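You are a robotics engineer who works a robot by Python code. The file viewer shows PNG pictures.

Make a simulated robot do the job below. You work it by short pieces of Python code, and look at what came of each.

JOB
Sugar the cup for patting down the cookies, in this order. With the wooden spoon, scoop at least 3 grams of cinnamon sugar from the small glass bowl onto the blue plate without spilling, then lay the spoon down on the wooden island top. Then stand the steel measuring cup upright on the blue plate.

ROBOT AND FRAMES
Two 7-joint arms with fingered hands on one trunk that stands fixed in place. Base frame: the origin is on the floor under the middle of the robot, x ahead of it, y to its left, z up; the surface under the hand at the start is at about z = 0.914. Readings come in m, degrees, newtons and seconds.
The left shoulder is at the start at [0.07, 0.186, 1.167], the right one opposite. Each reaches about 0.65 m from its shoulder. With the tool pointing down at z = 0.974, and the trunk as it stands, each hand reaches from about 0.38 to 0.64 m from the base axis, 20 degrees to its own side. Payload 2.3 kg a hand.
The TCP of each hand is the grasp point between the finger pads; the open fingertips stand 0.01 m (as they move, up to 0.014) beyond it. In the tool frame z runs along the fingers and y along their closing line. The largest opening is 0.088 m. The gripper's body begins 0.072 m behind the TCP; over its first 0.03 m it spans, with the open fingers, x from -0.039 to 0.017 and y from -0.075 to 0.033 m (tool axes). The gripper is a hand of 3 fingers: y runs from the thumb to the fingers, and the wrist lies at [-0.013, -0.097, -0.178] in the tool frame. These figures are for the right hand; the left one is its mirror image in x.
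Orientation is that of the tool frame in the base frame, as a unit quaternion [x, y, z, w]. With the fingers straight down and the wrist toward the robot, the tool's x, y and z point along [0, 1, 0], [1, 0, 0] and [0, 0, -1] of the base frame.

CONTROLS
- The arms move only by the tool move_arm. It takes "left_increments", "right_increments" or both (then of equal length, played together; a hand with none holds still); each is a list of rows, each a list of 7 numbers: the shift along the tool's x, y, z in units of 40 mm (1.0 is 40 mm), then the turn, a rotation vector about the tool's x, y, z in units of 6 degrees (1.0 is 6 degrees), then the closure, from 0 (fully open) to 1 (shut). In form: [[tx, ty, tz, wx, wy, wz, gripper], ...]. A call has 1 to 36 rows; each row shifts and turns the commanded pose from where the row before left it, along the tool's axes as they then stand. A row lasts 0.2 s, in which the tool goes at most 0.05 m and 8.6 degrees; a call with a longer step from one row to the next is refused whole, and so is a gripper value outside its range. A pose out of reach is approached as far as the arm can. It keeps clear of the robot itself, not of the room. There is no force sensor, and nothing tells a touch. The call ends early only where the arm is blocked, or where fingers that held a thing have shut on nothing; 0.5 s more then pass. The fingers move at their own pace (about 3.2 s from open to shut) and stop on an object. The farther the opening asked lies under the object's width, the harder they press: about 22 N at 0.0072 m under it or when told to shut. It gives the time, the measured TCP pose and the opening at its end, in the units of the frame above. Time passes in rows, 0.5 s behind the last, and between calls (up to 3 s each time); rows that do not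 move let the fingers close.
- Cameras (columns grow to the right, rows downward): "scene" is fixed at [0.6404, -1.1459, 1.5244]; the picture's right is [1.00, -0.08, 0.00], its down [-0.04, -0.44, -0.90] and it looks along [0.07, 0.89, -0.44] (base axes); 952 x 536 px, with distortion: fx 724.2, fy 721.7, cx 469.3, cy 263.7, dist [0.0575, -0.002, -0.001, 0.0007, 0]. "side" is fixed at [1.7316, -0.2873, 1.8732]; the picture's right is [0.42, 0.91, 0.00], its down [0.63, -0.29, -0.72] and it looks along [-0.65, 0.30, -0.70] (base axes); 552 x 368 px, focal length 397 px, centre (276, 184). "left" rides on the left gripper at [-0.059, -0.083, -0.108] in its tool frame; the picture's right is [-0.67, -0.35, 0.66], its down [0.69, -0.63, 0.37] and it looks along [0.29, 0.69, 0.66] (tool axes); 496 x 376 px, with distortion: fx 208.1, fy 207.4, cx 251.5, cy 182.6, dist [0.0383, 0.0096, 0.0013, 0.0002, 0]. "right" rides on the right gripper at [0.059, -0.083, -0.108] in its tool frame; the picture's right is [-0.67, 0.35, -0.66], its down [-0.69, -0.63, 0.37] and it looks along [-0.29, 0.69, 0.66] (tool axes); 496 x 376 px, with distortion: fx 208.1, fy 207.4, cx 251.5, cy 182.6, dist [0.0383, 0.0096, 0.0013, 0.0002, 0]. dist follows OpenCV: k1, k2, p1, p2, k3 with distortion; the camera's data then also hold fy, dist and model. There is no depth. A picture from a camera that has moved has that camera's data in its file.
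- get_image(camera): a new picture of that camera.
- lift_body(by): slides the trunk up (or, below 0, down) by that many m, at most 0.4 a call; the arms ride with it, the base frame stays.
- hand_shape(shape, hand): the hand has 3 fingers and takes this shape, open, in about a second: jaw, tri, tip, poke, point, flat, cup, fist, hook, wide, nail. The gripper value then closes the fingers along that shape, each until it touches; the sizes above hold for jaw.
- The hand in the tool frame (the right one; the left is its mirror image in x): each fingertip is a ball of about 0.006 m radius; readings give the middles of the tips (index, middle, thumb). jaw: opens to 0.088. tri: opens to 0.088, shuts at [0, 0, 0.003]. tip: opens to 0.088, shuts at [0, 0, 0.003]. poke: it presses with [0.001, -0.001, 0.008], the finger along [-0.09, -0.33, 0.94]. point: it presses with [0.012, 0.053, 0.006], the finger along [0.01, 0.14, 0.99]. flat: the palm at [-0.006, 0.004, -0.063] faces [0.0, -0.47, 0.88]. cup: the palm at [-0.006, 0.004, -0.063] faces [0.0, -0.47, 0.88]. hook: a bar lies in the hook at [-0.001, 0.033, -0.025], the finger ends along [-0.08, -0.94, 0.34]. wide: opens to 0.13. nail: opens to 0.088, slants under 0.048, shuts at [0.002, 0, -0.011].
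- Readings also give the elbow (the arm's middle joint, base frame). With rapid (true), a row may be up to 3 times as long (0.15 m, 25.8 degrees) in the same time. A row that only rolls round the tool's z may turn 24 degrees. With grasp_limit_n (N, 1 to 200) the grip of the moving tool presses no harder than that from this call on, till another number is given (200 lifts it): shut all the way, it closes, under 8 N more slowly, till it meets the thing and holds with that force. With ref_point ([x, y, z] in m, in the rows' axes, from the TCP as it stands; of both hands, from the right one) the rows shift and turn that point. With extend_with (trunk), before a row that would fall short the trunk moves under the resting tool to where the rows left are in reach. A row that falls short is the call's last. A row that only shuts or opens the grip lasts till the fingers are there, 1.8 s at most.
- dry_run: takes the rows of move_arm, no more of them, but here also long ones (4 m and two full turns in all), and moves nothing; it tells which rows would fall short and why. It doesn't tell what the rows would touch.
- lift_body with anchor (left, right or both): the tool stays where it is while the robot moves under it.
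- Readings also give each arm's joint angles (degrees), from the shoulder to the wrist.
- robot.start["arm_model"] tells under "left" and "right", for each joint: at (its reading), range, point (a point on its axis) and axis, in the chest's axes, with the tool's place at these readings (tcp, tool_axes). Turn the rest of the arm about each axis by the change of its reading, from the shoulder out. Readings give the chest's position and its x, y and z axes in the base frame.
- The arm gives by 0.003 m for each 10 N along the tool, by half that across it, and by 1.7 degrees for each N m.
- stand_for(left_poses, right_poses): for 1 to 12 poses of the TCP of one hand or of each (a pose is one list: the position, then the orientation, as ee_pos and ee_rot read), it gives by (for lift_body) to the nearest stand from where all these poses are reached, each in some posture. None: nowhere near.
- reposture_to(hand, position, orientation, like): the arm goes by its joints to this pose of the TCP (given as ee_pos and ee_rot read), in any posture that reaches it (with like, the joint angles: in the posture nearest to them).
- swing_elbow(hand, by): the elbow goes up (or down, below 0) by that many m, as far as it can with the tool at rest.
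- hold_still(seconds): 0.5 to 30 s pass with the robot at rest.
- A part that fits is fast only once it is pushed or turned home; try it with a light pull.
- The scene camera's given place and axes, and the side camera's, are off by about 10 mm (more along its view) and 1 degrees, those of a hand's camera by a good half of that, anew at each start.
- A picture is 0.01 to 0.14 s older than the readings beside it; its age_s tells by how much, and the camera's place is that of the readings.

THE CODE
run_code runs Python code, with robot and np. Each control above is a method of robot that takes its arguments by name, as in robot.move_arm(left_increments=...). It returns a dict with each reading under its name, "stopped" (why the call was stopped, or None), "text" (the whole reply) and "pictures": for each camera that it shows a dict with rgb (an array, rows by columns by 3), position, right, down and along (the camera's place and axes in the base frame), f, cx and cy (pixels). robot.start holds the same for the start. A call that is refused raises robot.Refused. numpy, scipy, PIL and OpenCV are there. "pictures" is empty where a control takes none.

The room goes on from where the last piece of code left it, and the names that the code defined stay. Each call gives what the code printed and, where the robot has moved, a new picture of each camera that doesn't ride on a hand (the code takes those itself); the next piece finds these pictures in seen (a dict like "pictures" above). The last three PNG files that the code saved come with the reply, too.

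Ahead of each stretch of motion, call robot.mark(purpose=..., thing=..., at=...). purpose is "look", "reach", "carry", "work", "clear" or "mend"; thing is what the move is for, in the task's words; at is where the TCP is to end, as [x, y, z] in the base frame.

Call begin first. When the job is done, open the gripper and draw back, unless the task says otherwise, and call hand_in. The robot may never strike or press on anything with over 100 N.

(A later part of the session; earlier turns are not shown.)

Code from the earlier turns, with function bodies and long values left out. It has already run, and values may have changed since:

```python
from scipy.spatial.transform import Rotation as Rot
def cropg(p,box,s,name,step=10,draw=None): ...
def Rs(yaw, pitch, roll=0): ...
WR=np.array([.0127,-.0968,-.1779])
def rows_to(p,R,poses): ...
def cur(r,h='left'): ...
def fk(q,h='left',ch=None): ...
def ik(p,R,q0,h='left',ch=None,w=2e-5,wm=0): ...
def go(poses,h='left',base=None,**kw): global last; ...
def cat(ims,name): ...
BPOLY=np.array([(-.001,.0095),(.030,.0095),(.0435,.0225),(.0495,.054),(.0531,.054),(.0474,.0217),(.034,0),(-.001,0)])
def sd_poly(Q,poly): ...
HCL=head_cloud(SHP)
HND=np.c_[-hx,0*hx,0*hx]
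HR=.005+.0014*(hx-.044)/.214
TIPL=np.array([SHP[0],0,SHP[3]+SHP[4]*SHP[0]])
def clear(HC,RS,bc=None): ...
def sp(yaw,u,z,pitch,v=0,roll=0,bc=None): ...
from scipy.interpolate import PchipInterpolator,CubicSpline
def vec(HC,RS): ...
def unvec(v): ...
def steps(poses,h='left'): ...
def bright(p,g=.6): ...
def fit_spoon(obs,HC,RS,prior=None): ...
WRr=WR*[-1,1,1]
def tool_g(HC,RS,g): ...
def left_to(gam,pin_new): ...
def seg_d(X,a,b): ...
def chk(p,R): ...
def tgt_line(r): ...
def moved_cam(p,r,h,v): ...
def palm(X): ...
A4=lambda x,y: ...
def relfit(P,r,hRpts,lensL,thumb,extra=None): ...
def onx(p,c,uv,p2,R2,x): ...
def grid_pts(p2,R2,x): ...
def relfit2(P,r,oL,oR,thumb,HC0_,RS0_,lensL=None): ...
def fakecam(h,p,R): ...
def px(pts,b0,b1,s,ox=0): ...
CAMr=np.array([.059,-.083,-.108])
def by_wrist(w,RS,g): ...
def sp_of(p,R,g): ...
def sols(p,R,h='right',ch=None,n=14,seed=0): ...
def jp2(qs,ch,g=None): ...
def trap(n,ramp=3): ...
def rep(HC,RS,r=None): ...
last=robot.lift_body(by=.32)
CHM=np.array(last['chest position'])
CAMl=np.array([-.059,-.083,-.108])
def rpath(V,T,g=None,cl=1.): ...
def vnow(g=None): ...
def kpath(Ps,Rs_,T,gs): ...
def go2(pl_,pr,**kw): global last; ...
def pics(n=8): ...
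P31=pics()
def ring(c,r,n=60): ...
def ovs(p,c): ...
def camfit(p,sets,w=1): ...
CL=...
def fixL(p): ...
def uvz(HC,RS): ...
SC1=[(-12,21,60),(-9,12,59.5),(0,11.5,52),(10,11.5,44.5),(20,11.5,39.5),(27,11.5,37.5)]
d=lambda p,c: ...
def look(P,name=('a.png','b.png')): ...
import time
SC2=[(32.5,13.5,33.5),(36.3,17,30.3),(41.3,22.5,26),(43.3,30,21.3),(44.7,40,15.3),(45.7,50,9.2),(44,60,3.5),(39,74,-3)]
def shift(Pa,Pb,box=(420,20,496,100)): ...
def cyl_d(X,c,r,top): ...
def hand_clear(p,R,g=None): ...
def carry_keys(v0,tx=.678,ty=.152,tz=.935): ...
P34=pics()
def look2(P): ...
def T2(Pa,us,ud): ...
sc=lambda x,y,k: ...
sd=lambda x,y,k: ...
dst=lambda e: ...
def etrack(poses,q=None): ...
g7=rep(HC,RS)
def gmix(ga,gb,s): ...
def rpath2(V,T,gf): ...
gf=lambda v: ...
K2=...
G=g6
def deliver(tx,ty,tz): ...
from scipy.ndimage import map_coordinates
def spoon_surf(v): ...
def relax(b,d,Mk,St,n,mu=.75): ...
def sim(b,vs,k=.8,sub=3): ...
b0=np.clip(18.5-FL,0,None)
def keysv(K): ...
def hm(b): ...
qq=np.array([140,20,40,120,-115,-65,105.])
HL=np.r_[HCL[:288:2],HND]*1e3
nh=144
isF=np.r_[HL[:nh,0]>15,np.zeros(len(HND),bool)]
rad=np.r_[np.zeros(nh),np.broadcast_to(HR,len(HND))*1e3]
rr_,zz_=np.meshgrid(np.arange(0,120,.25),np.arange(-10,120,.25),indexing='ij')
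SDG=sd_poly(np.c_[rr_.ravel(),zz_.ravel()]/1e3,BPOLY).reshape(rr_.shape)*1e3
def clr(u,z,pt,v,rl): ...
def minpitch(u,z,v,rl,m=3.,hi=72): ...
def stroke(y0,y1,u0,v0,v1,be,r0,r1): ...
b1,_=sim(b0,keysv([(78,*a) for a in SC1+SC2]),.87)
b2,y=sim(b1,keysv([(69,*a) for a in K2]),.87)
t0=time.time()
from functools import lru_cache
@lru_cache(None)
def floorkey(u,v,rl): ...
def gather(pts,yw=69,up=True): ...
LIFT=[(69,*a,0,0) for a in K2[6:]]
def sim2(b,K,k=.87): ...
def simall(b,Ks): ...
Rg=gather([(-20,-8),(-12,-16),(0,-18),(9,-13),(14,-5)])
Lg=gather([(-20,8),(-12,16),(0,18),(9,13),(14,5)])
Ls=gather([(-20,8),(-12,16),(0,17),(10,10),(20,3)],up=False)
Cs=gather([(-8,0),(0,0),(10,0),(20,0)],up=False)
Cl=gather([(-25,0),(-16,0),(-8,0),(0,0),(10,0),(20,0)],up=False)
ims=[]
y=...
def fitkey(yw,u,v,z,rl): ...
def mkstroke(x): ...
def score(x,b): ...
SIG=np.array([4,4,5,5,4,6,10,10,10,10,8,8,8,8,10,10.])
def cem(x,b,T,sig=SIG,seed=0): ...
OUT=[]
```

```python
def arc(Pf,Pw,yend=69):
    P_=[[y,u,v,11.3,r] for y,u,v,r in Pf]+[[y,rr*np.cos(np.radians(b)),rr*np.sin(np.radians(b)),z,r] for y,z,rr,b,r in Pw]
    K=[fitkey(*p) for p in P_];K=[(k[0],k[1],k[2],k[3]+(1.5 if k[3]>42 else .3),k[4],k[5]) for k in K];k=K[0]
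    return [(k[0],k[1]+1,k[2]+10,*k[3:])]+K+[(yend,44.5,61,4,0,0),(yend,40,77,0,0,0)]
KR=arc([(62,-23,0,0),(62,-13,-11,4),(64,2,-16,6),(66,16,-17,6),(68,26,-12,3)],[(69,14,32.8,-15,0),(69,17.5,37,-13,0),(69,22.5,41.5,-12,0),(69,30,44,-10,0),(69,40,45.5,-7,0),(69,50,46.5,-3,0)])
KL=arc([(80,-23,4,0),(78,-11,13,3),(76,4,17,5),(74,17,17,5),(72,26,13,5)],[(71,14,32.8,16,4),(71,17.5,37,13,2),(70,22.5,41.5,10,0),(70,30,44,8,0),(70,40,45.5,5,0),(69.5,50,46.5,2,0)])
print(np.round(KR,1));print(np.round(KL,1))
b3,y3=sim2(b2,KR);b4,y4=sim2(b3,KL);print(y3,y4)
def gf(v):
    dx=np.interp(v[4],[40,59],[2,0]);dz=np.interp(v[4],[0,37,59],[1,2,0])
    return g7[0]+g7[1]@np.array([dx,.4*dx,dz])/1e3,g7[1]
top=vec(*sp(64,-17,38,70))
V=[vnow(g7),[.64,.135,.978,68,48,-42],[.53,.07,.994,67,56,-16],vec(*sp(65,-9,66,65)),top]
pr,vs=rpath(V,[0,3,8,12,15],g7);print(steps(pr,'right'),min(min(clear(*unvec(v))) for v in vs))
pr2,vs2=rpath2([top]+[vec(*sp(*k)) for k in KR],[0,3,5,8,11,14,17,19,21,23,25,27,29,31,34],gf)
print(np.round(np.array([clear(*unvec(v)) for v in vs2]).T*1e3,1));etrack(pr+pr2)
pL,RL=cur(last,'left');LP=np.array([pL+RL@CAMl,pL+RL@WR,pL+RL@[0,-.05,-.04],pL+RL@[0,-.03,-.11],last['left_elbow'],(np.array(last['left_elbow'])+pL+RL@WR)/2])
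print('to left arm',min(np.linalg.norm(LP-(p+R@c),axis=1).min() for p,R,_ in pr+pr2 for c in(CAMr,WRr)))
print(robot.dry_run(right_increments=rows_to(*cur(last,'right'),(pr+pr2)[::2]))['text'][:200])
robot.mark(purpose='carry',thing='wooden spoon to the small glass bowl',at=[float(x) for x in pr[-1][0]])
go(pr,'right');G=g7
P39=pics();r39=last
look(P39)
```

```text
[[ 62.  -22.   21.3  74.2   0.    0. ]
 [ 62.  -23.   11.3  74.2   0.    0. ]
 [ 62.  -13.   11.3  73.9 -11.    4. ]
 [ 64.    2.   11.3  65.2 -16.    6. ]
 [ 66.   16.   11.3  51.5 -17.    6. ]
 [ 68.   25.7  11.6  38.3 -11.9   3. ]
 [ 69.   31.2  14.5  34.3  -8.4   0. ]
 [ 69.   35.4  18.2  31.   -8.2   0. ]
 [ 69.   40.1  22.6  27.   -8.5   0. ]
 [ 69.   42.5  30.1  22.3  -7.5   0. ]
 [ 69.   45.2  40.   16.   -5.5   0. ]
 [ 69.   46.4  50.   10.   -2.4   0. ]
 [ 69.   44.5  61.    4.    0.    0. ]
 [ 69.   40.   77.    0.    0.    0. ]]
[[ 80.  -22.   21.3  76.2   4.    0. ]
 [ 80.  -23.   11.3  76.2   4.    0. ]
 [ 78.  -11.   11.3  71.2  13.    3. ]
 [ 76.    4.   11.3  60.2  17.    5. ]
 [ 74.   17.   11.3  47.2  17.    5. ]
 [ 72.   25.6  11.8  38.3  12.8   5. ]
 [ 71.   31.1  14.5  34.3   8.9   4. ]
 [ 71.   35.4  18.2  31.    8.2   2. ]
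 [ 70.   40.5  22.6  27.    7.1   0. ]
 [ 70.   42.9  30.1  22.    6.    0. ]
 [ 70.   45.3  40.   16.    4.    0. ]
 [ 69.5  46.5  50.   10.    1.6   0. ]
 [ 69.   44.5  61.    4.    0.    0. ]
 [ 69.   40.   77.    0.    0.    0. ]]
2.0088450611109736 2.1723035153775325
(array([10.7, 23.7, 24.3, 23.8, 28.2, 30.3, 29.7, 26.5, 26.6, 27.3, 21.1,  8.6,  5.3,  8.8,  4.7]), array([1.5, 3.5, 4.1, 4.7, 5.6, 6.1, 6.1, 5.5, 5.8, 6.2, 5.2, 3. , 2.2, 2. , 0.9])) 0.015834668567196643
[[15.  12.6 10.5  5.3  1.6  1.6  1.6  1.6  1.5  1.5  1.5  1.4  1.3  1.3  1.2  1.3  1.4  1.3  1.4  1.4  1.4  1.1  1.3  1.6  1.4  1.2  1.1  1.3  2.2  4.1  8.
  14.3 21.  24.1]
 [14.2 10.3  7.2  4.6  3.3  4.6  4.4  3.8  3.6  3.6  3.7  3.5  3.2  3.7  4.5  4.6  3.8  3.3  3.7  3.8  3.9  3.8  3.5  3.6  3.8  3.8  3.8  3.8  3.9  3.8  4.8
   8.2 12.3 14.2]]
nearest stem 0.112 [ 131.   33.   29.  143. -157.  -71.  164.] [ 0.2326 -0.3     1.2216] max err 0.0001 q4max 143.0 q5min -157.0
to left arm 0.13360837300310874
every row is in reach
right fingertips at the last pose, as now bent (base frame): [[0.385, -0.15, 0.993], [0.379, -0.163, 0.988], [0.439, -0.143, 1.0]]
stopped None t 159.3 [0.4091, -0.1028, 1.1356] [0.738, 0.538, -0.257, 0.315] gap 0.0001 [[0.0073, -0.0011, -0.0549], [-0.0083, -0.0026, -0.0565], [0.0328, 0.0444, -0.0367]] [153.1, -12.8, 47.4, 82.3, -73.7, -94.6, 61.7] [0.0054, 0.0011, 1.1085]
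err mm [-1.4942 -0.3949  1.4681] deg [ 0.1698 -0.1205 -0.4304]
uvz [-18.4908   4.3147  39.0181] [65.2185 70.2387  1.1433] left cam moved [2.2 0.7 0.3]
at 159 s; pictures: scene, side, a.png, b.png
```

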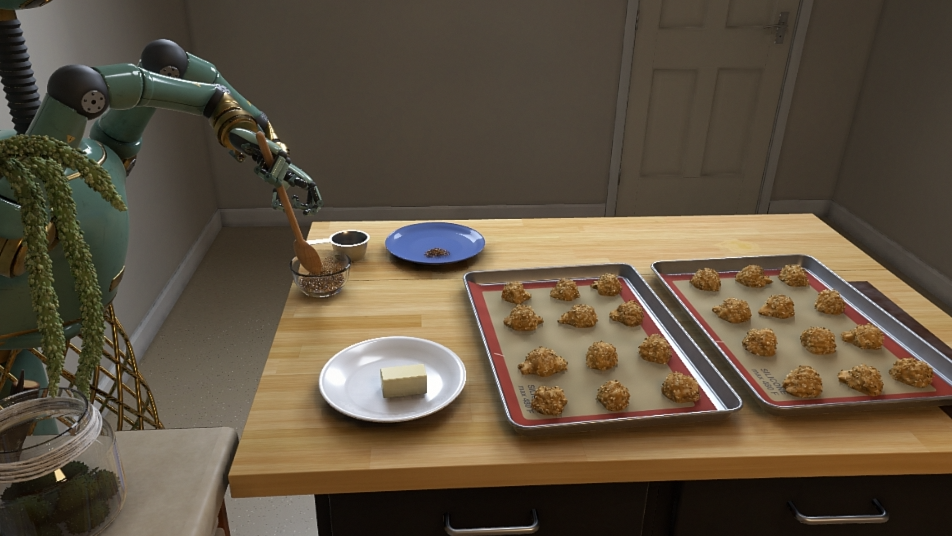

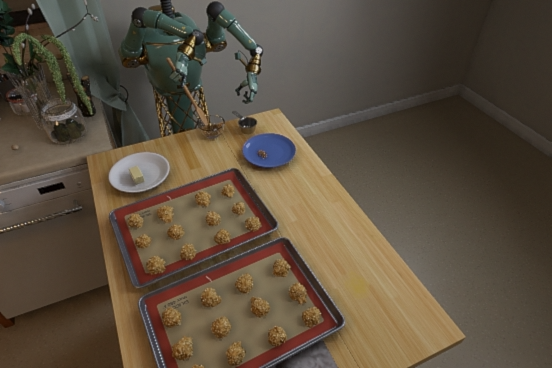

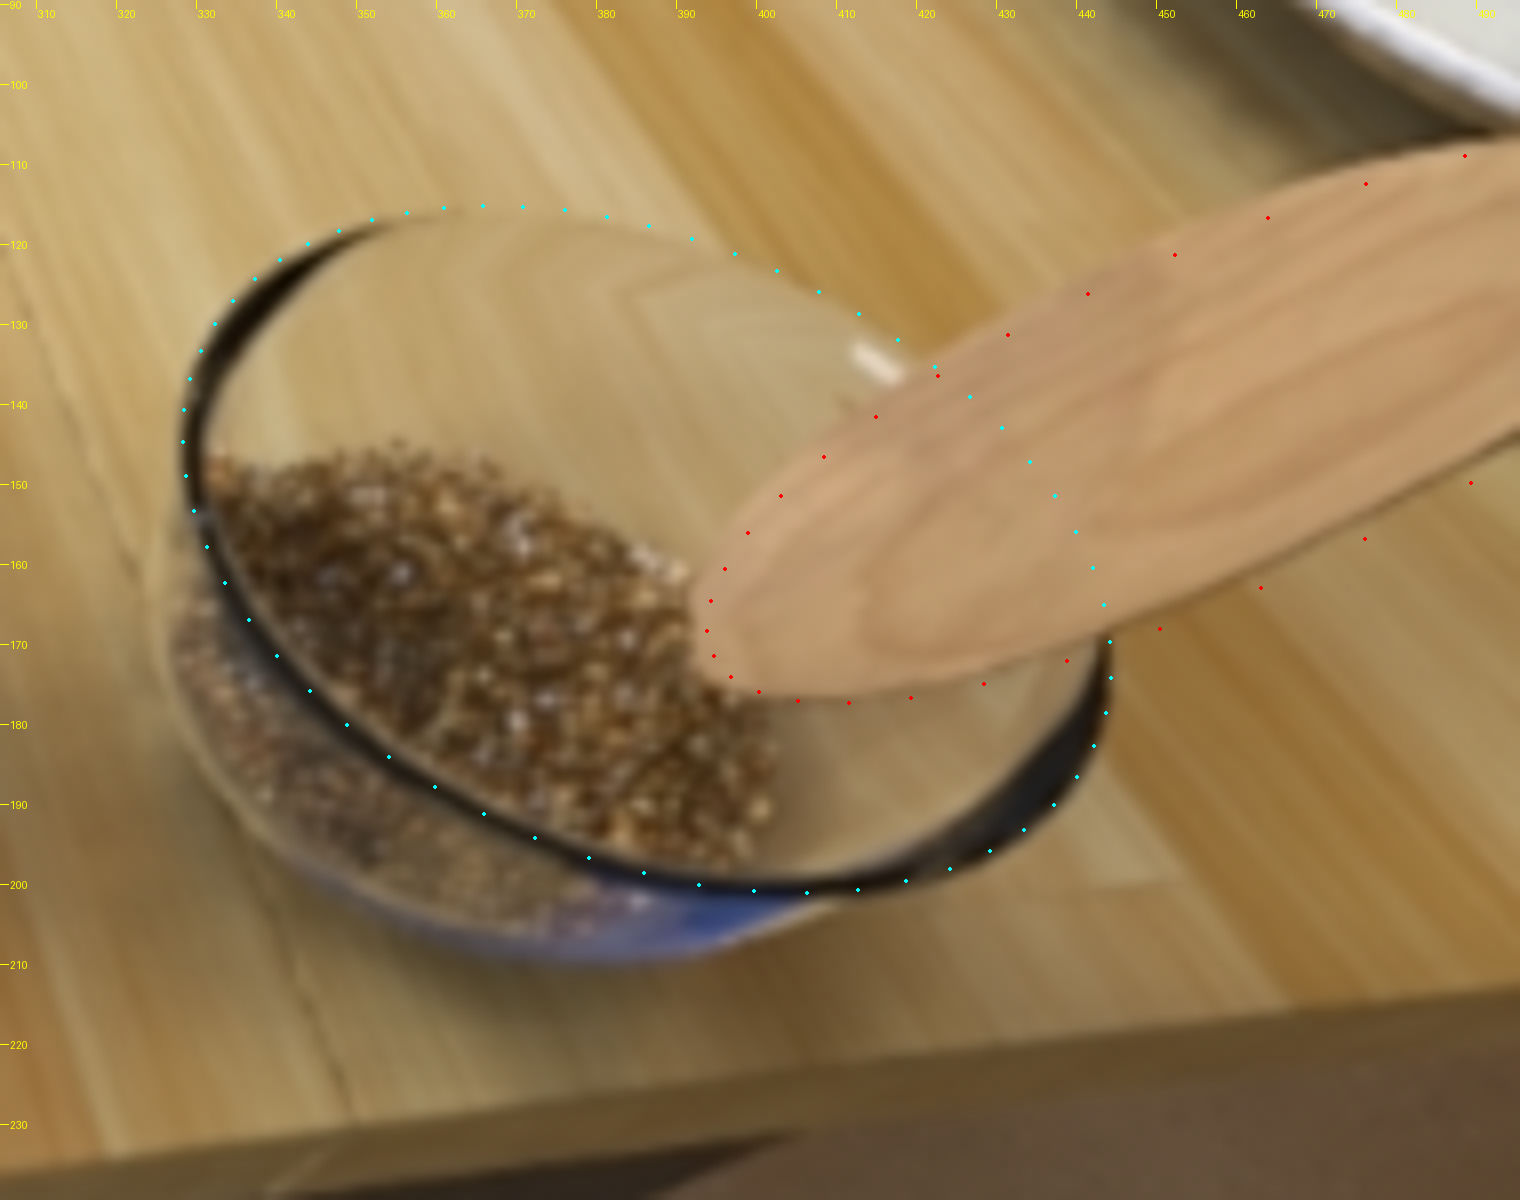

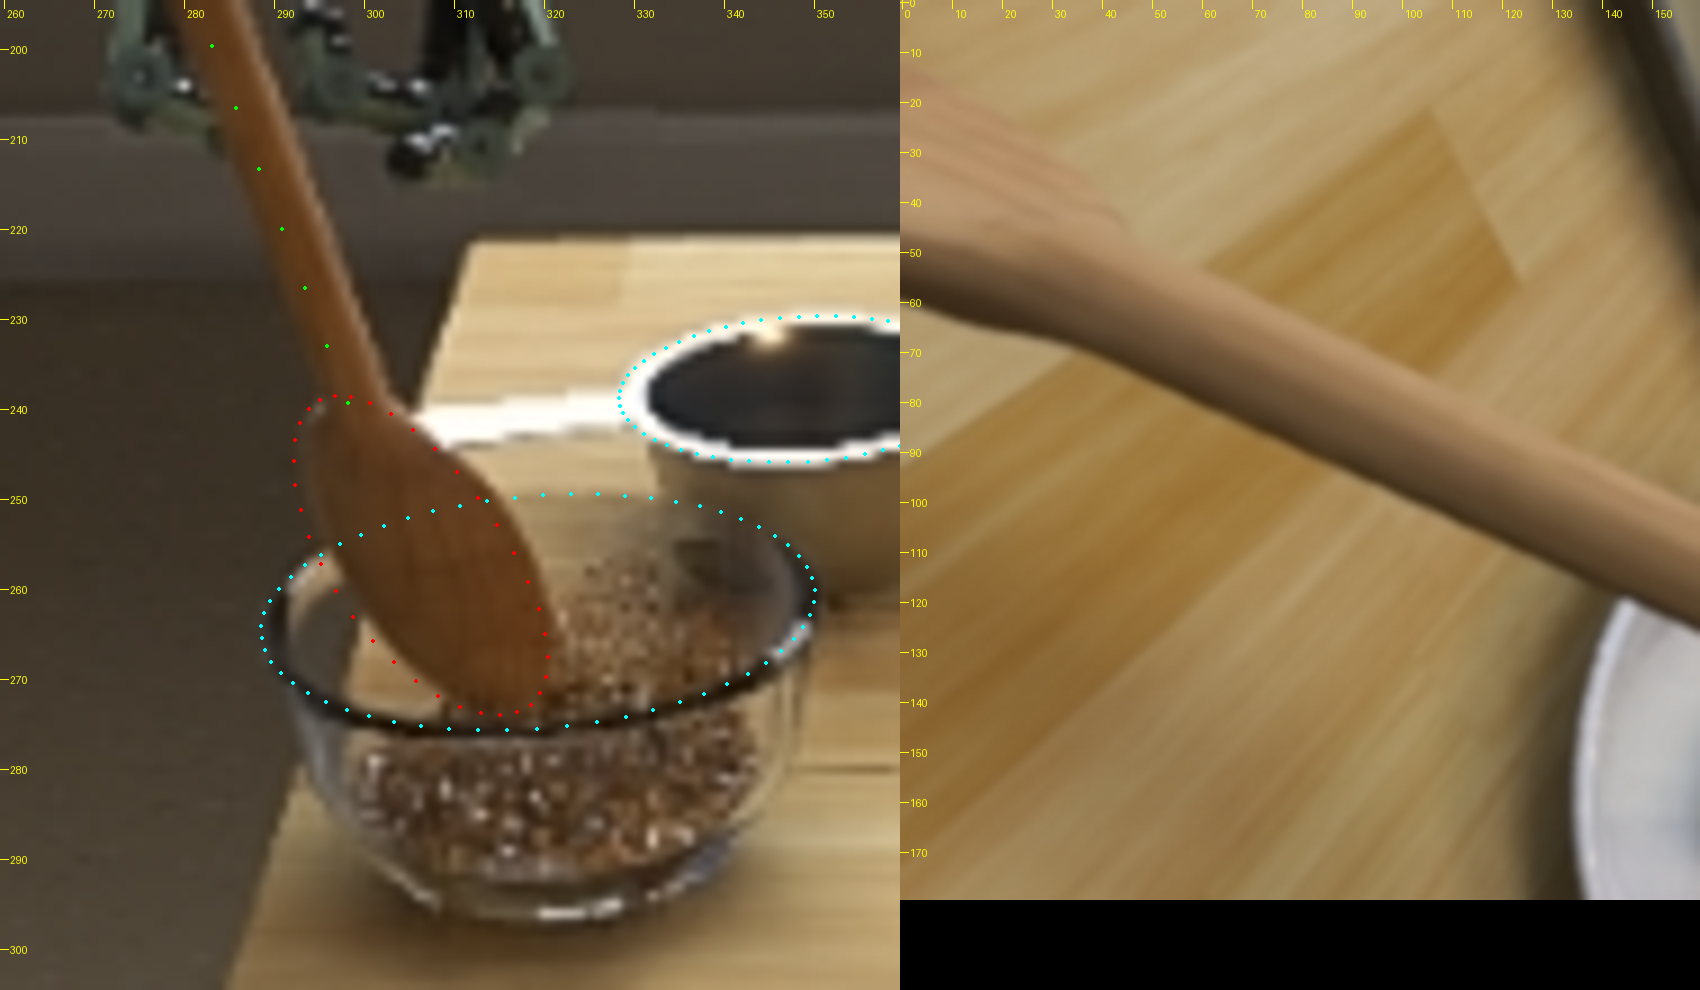

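```python
sh=shift(P31['left'],P39['left'],(300,215,496,250))
tl=px([(690,620),(700,575),(740,512),(830,427),(950,345),(1100,268),(1250,204),(1400,155),(1490,138),(700,672),(750,694),(830,695),(950,677),(1100,630),(1250,565),(1400,490),(1500,436)],306,90,8)-sh
hs=px([(440,445),(500,505),(540,580),(557,650),(415,683),(365,615),(325,530),(308,450)],260,195,9)
es=px([(255,50),(310,190),(370,335),(190,60),(250,200),(305,340)],260,195,9)
H,S=unvec(top)
HC,RS=fit_spoon([('top',CL,'left',tl),('head',P39['scene'],'scene',hs),('handle',P39['scene'],'scene',es)],H,S,prior=lambda a,b:Rot.from_matrix(S.T@b).as_rotvec()/.008)
dtip=HC+RS@TIPL-top[:3];print('tip vs commanded',dtip*1e3,np.degrees(Rot.from_matrix(S.T@RS).as_rotvec()));assert np.abs(dtip).max()<.004
vb=top.copy();vb[:3]+=dtip
pr,vs=rpath2([vb]+[vec(*sp(*k)) for k in KR],[0,3,5,8,11,14,17,19,21,23,25,27,29,31,34],gf)
robot.mark(purpose='work',thing='cinnamon sugar, with the wooden spoon',at=[float(x) for x in pr[-1][0]])
go(pr,'right',base=tool_g(*unvec(vb),g7));print(last['right_elbow'],dst(np.array(last['right_elbow'])))
G=gf(vs[-1])
P40=pics();r40=last
look(P40);print('plant',shift(P34['scene'],P40['scene'],(10,140,60,200)))
```

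```text
rms 0.3839204769175839
tip vs commanded [-1.058   1.2695  0.2939] [-0.0515  0.1947  0.1077]
stopped None t 167.5 [0.4067, -0.1433, 0.9425] [0.812, 0.527, 0.252, -0.001] gap 0.0001 [[0.0073, -0.0011, -0.0549], [-0.0083, -0.0026, -0.0565], [0.0328, 0.0444, -0.0367]] [125.5, 40.9, 36.2, 144.4, -156.9, -75.7, 154.7] [0.0055, -0.0011, 1.1083]
err mm [-2.2177 -1.3831  0.4766] deg [ 0.3946 -0.0982  0.0801]
[0.2288, -0.3262, 1.2001] 0.09130727941866253
uvz [37.971   1.4695 77.2485] [69.0662  0.0748  0.4022] left cam moved [ 1.9 -0.4  0.8]
plant [-0.1601 -0.1072]
at 168 s; pictures: scene, side, a.png, b.png
```

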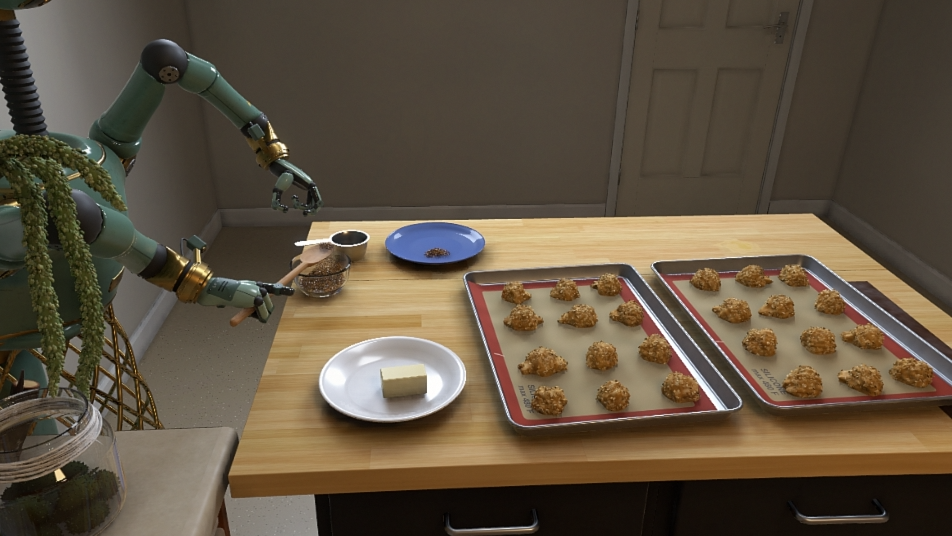

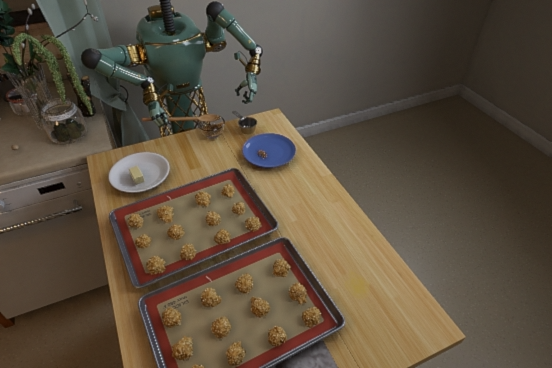

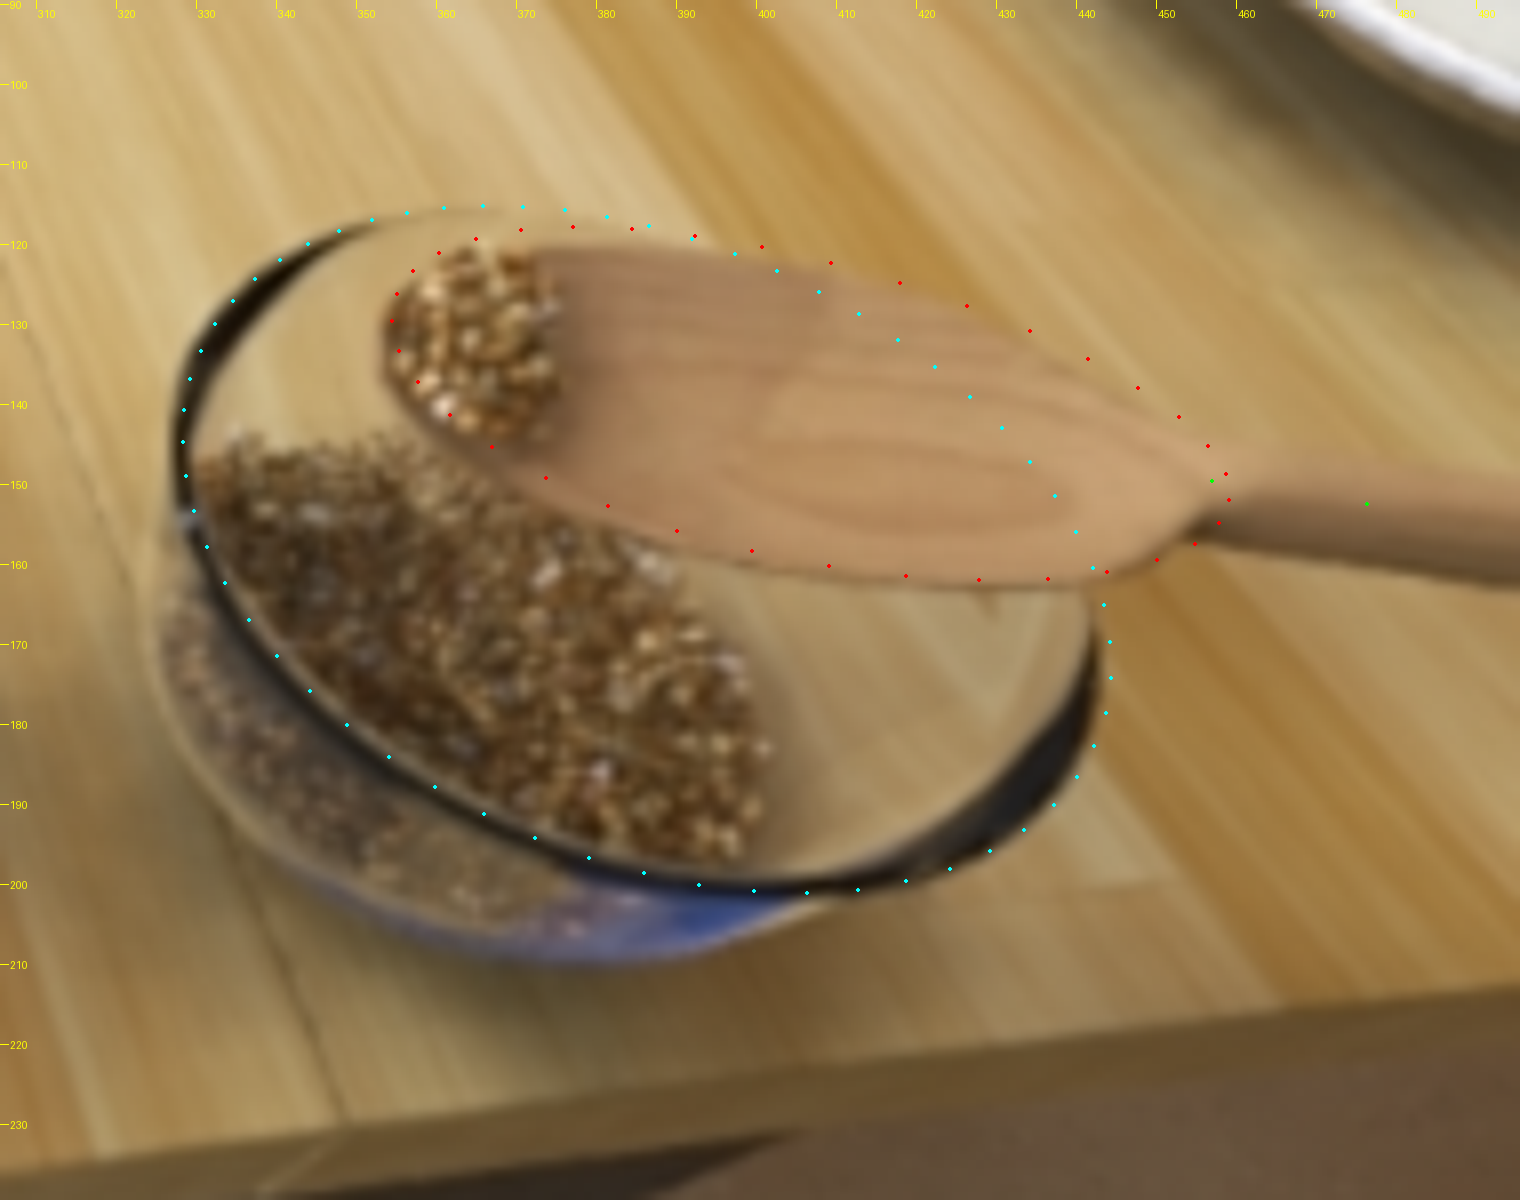

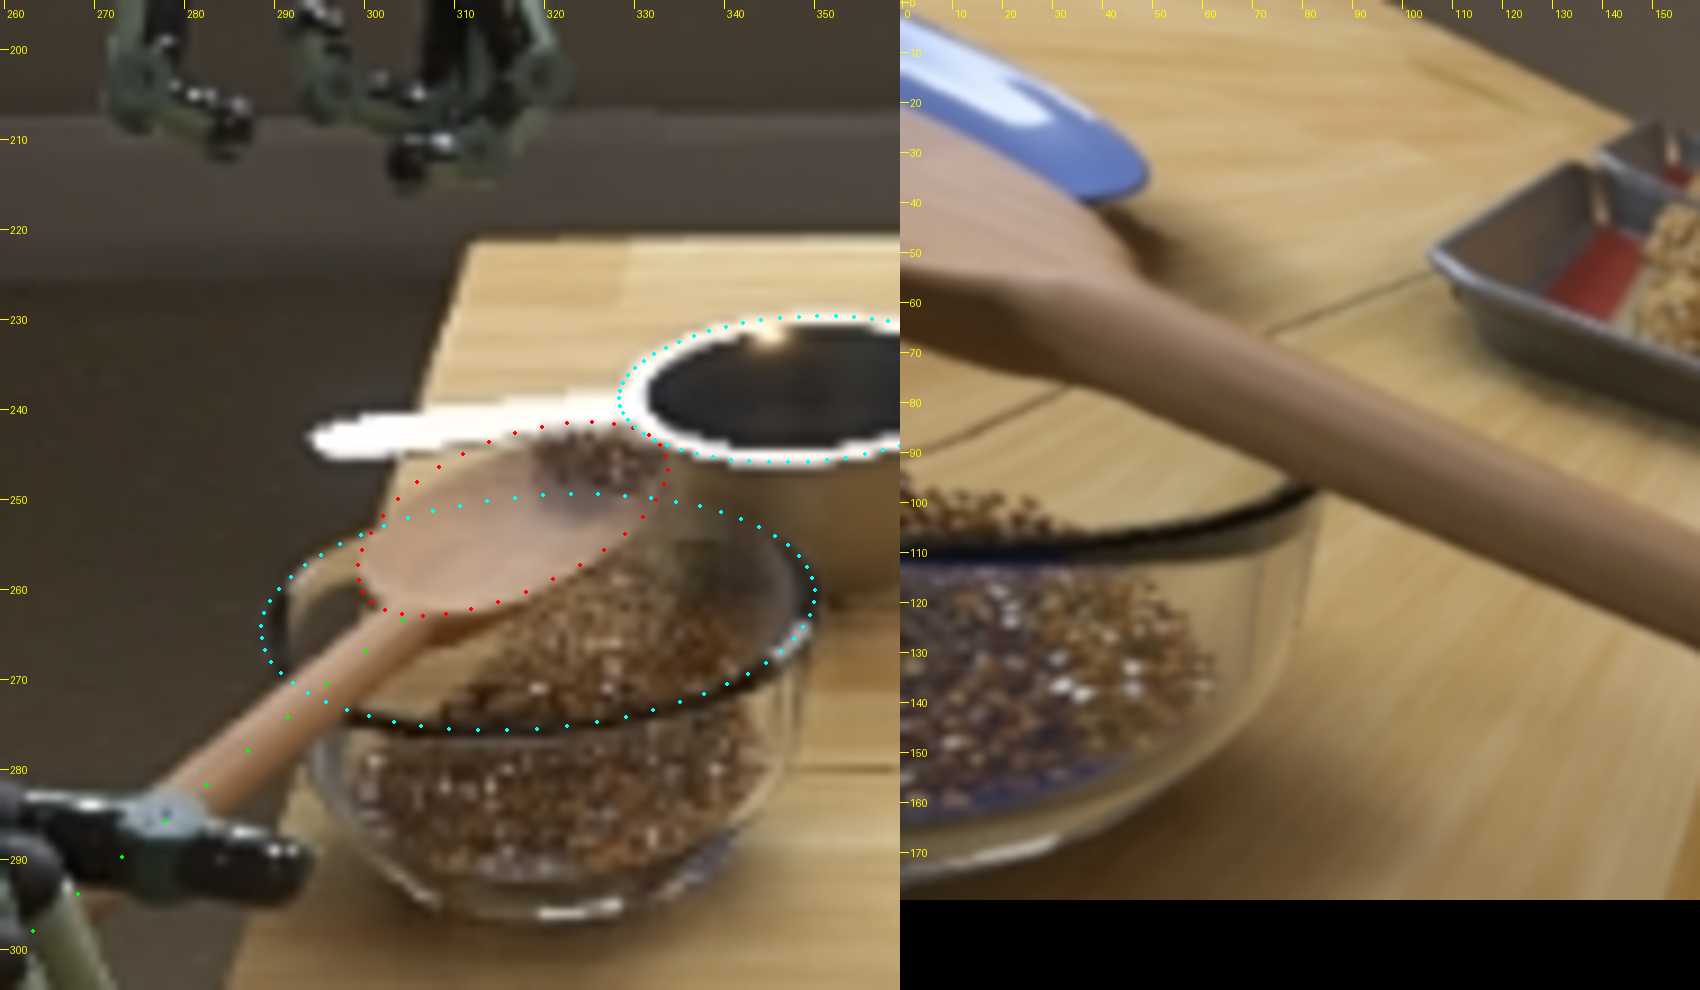

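```python
deliver(.680,.146,.9405)
P41=pics();r41=last
look2(P41);print('plant',shift(P34['scene'],P41['scene'],(10,140,60,200)))
cat([cropg(bright(P41['left'],.75),(318,135,412,212),10,None,step=10),cropg(bright(P41['scene'],.75),(288,245,352,300),14,None,step=10)],'b.png')
```

```text
(array([ 2.2,  6.2,  9.5, 11.9, 13.6, 14.6, 14.8, 14.2, 16.9, 21.8, 24.2, 24.1, 21.4, 16.2,  8.5,  3.4,  2.8,  2.8,  3.5,  4.5,  5.8,  7.1,  8.7, 10.3, 11.5,
       12.1, 12. , 12.9, 14.8, 15.3, 14.5, 12.2,  8.4,  3.1]), array([0.1, 0.2, 0.3, 0.4, 0.4, 0.4, 0.3, 0.2, 0.3, 0.6, 0.7, 0.8, 0.7, 0.6, 0.5, 0.9, 1.6, 2.1, 2.5, 2.7, 2.8, 2.7, 3.2, 4.4, 5.2, 5.4, 5. , 5.1, 5.8, 5.9,
       5.5, 4.6, 3.2, 1.2])) [ 13. 105.  32.  32.  16.]
nearest stem 0.093 [ 125.   41.   37.  142. -156.  -74.  154.] [ 0.2291 -0.3242  1.1973] max err 0.0002 q4max 142.0 q5min -156.0
stopped None t 175.7 [0.6581, -0.0256, 1.0772] [0.535, 0.687, 0.153, 0.466] gap 0.0001 [[0.0073, -0.0011, -0.0549], [-0.0083, -0.0026, -0.0565], [0.0328, 0.0444, -0.0367]] [115.7, -14.6, 23.5, 53.4, -144.7, -40.8, 106.6] [0.0056, 0.0008, 1.1082]
err mm [ 0.7638 -0.8712  0.2398] deg [-0.0247  0.0007  0.076 ]
[0.2785, -0.12, 1.1816]
[  0.6809   0.1453   0.9429  67.9551  45.9268 -50.0248]
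plant [-0.0024 -0.0314]
at 176 s; pictures: scene, side, a.png, c.png, b.png
```

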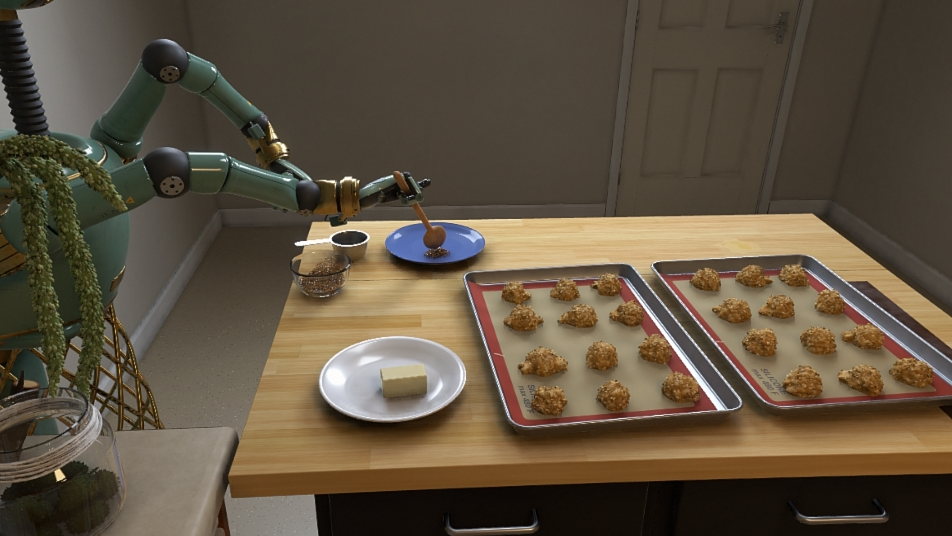

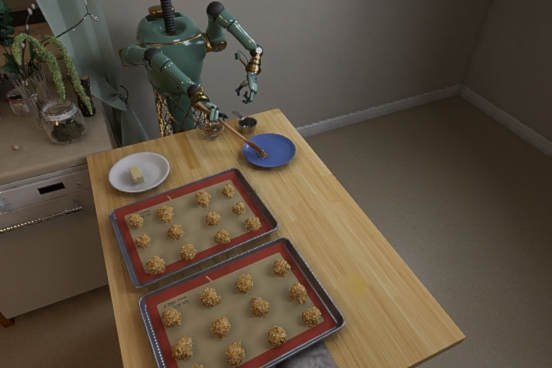

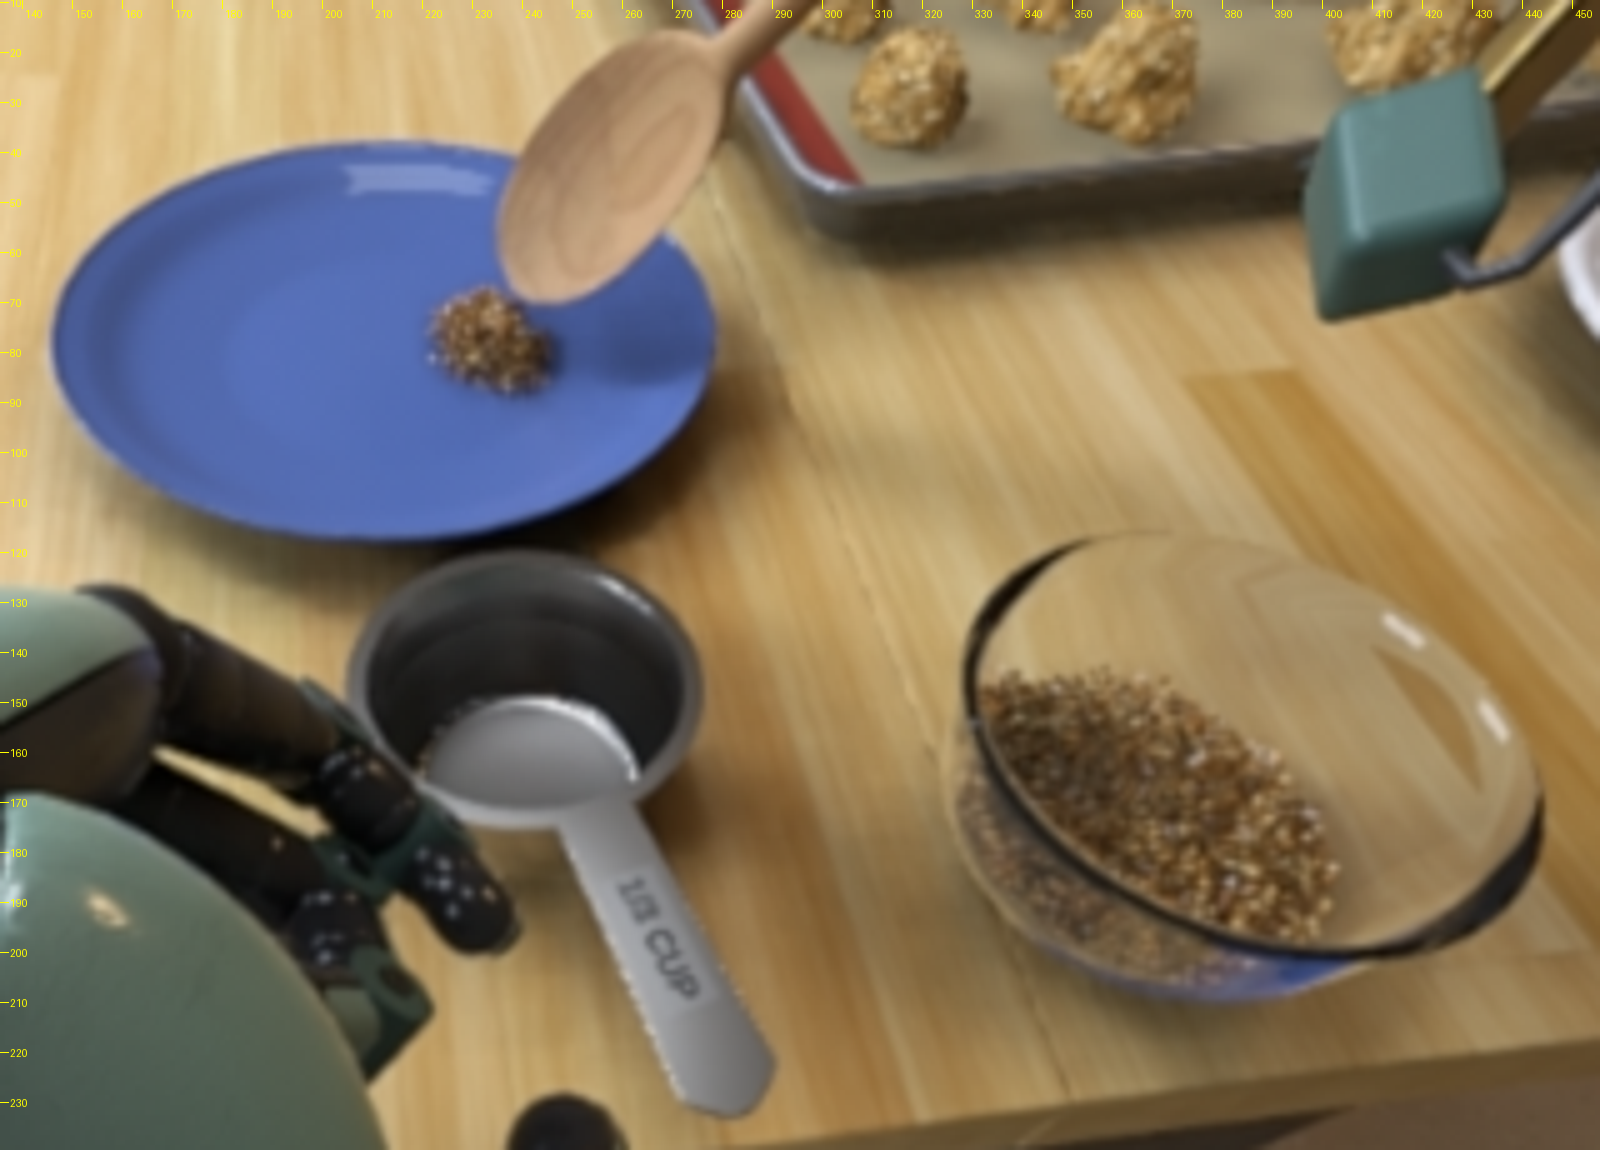

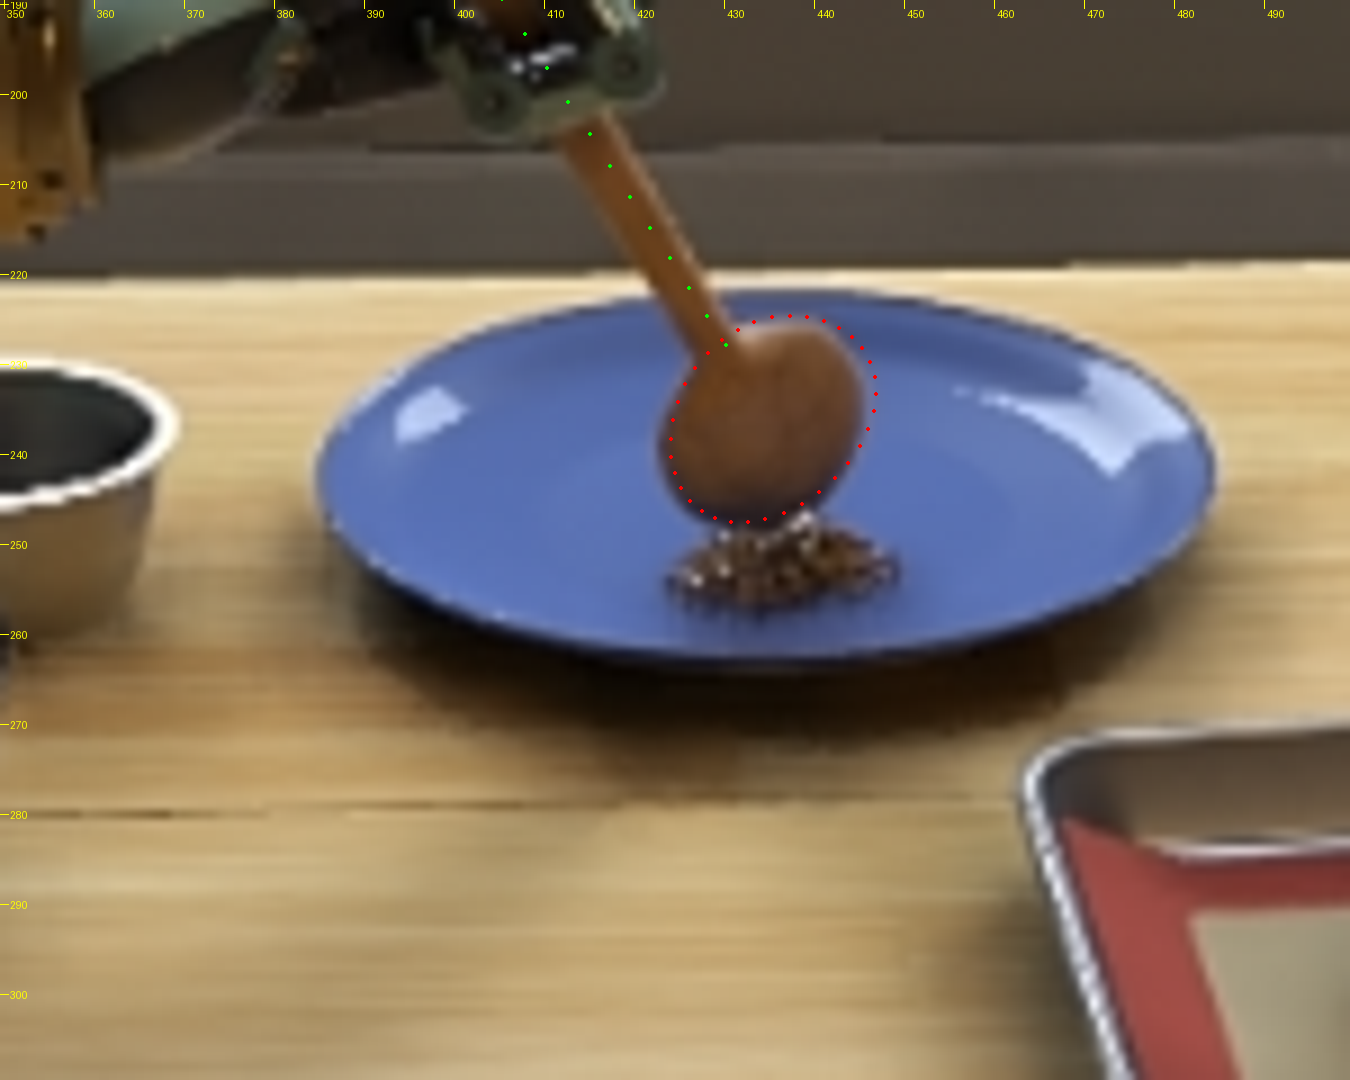

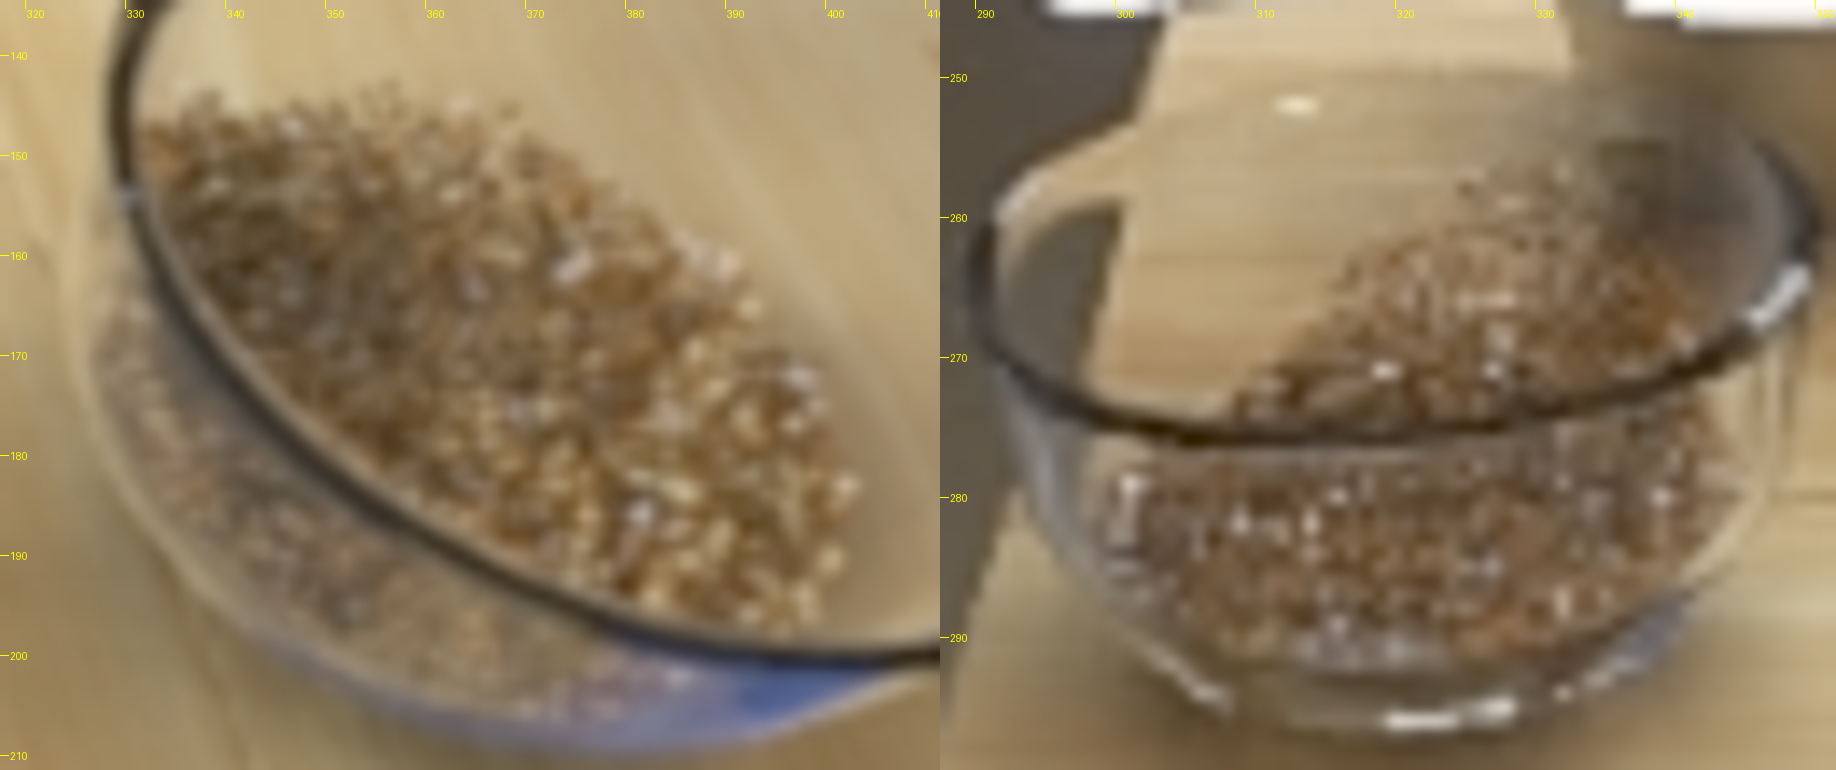

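```python
def push(K,dr,dz):
    o=[]
    for y,u,z,pt,v,rl in K:
        r=np.hypot(u,v);w=np.interp(u,[15,30],[0,1])*np.interp(z,[50,70],[1,0]);f=1+dr*w/r
        o.append((y,u*f,z-dz*np.interp(z,[12,20],[1,0])*np.interp(pt,[50,70],[1,.3]),pt,v*f,rl))
    return o
KL2=push(KL,3.,1.);print(np.round(KL2,1))
def back_to(top):
    V=[vnow(g7),[.64,.135,.98,68,48,-42],[.53,.07,.994,(top[3]+66)/2,56,-16],vec(*sp(top[3]-1,-9,66,65)),top]
    pr,vs=rpath(V,[0,3,8,12,15],g7);print(steps(pr,'right'),min(min(clear(*unvec(v))) for v in vs));return pr
top=vec(*sp(78,-17,38,71,3))
pr=back_to(top);TS=[0,3,5,8,11,14,17,19,21,23,25,27,29,31,34]
pr2,vs2=rpath2([top]+[vec(*sp(*k)) for k in KL2],TS,gf)
print(np.round(np.array([clear(*unvec(v)) for v in vs2]).T*1e3,1));etrack(pr+pr2)
t=robot.dry_run(right_increments=rows_to(*cur(last,'right'),(pr+pr2)[::2]))['text'][:200];print(t);assert t.startswith('every')
robot.mark(purpose='carry',thing='wooden spoon to the small glass bowl',at=[float(x) for x in pr[-1][0]])
go(pr,'right');G=g7
P42=pics();r42=last
look(P42)
```

```text
[[ 80.  -22.   21.3  76.2   4.    0. ]
 [ 80.  -23.   11.   76.2   4.    0. ]
 [ 78.  -11.   11.   71.2  13.    3. ]
 [ 76.    4.   10.7  60.2  17.    5. ]
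 [ 74.   17.3  10.3  47.2  17.3   5. ]
 [ 72.   27.5  10.8  38.3  13.7   5. ]
 [ 71.   33.9  13.8  34.3   9.7   4. ]
 [ 71.   38.3  18.   31.    8.8   2. ]
 [ 70.   43.4  22.6  27.    7.7   0. ]
 [ 70.   45.9  30.1  22.    6.4   0. ]
 [ 70.   48.3  40.   16.    4.2   0. ]
 [ 69.5  49.5  50.   10.    1.7   0. ]
 [ 69.   45.8  61.    4.    0.    0. ]
 [ 69.   40.   77.    0.    0.    0. ]]
(array([11.4, 24.5, 23.6, 22. , 26.1, 28. , 27.3, 24. , 23.4, 23.6, 18.1,  6.8,  5.2,  8.6,  4.6]), array([1.4, 3.2, 3.7, 4.1, 5. , 5.4, 5.2, 4.6, 4.5, 4.6, 3.8, 2.4, 2.5, 2.4, 1.1])) 0.014400949297607268
[[13.3 10.8  8.6  5.1  1.3  1.3  1.3  1.2  1.1  0.9  0.7  0.5  0.3  0.2  0.2 -0.  -0.8 -1.1 -1.2 -1.1 -0.8 -1.  -0.9 -1.4 -1.5 -1.8 -1.7 -1.3 -0.8  1.6  7.2
  14.1 21.  24.1]
 [12.7  9.5  6.8  4.9  3.9  3.9  3.7  3.7  4.1  4.   3.5  3.1  3.3  3.5  4.1  5.   3.6  3.8  4.4  4.7  5.1  5.2  5.1  4.8  4.6  4.6  4.7  4.5  4.5  4.1  4.9
   8.2 12.3 14.2]]
nearest stem 0.124 [ 133.   29.   26.  143. -157.  -69.  168.] [ 0.233  -0.2874  1.2323] max err 0.0001 q4max 143.0 q5min -157.0
every row is in reach
right fingertips at the last pose, as now bent (base frame): [[0.387, -0.149, 0.993], [0.38, -0.162, 0.988], [0.441, -0.142, 1.0]]
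stopped None t 179.9 [0.4422, -0.1072, 1.1338] [0.665, 0.622, -0.22, 0.352] gap 0.0001 [[0.0073, -0.0011, -0.0549], [-0.0083, -0.0026, -0.0565], [0.0328, 0.0444, -0.0367]] [156.4, -8.8, 44.0, 90.4, -79.7, -78.7, 57.7] [0.0038, -0.0004, 1.1069]
err mm [ 2.2449  0.7023 -2.3645] deg [-0.2508 -0.1135 -0.0602]
uvz [-16.1966  -1.6998  35.3714] [77.7474 71.1229 -0.4788] left cam moved [ 1.1  0.9 -0.2]
at 180 s; pictures: scene, side, a.png, b.png
```

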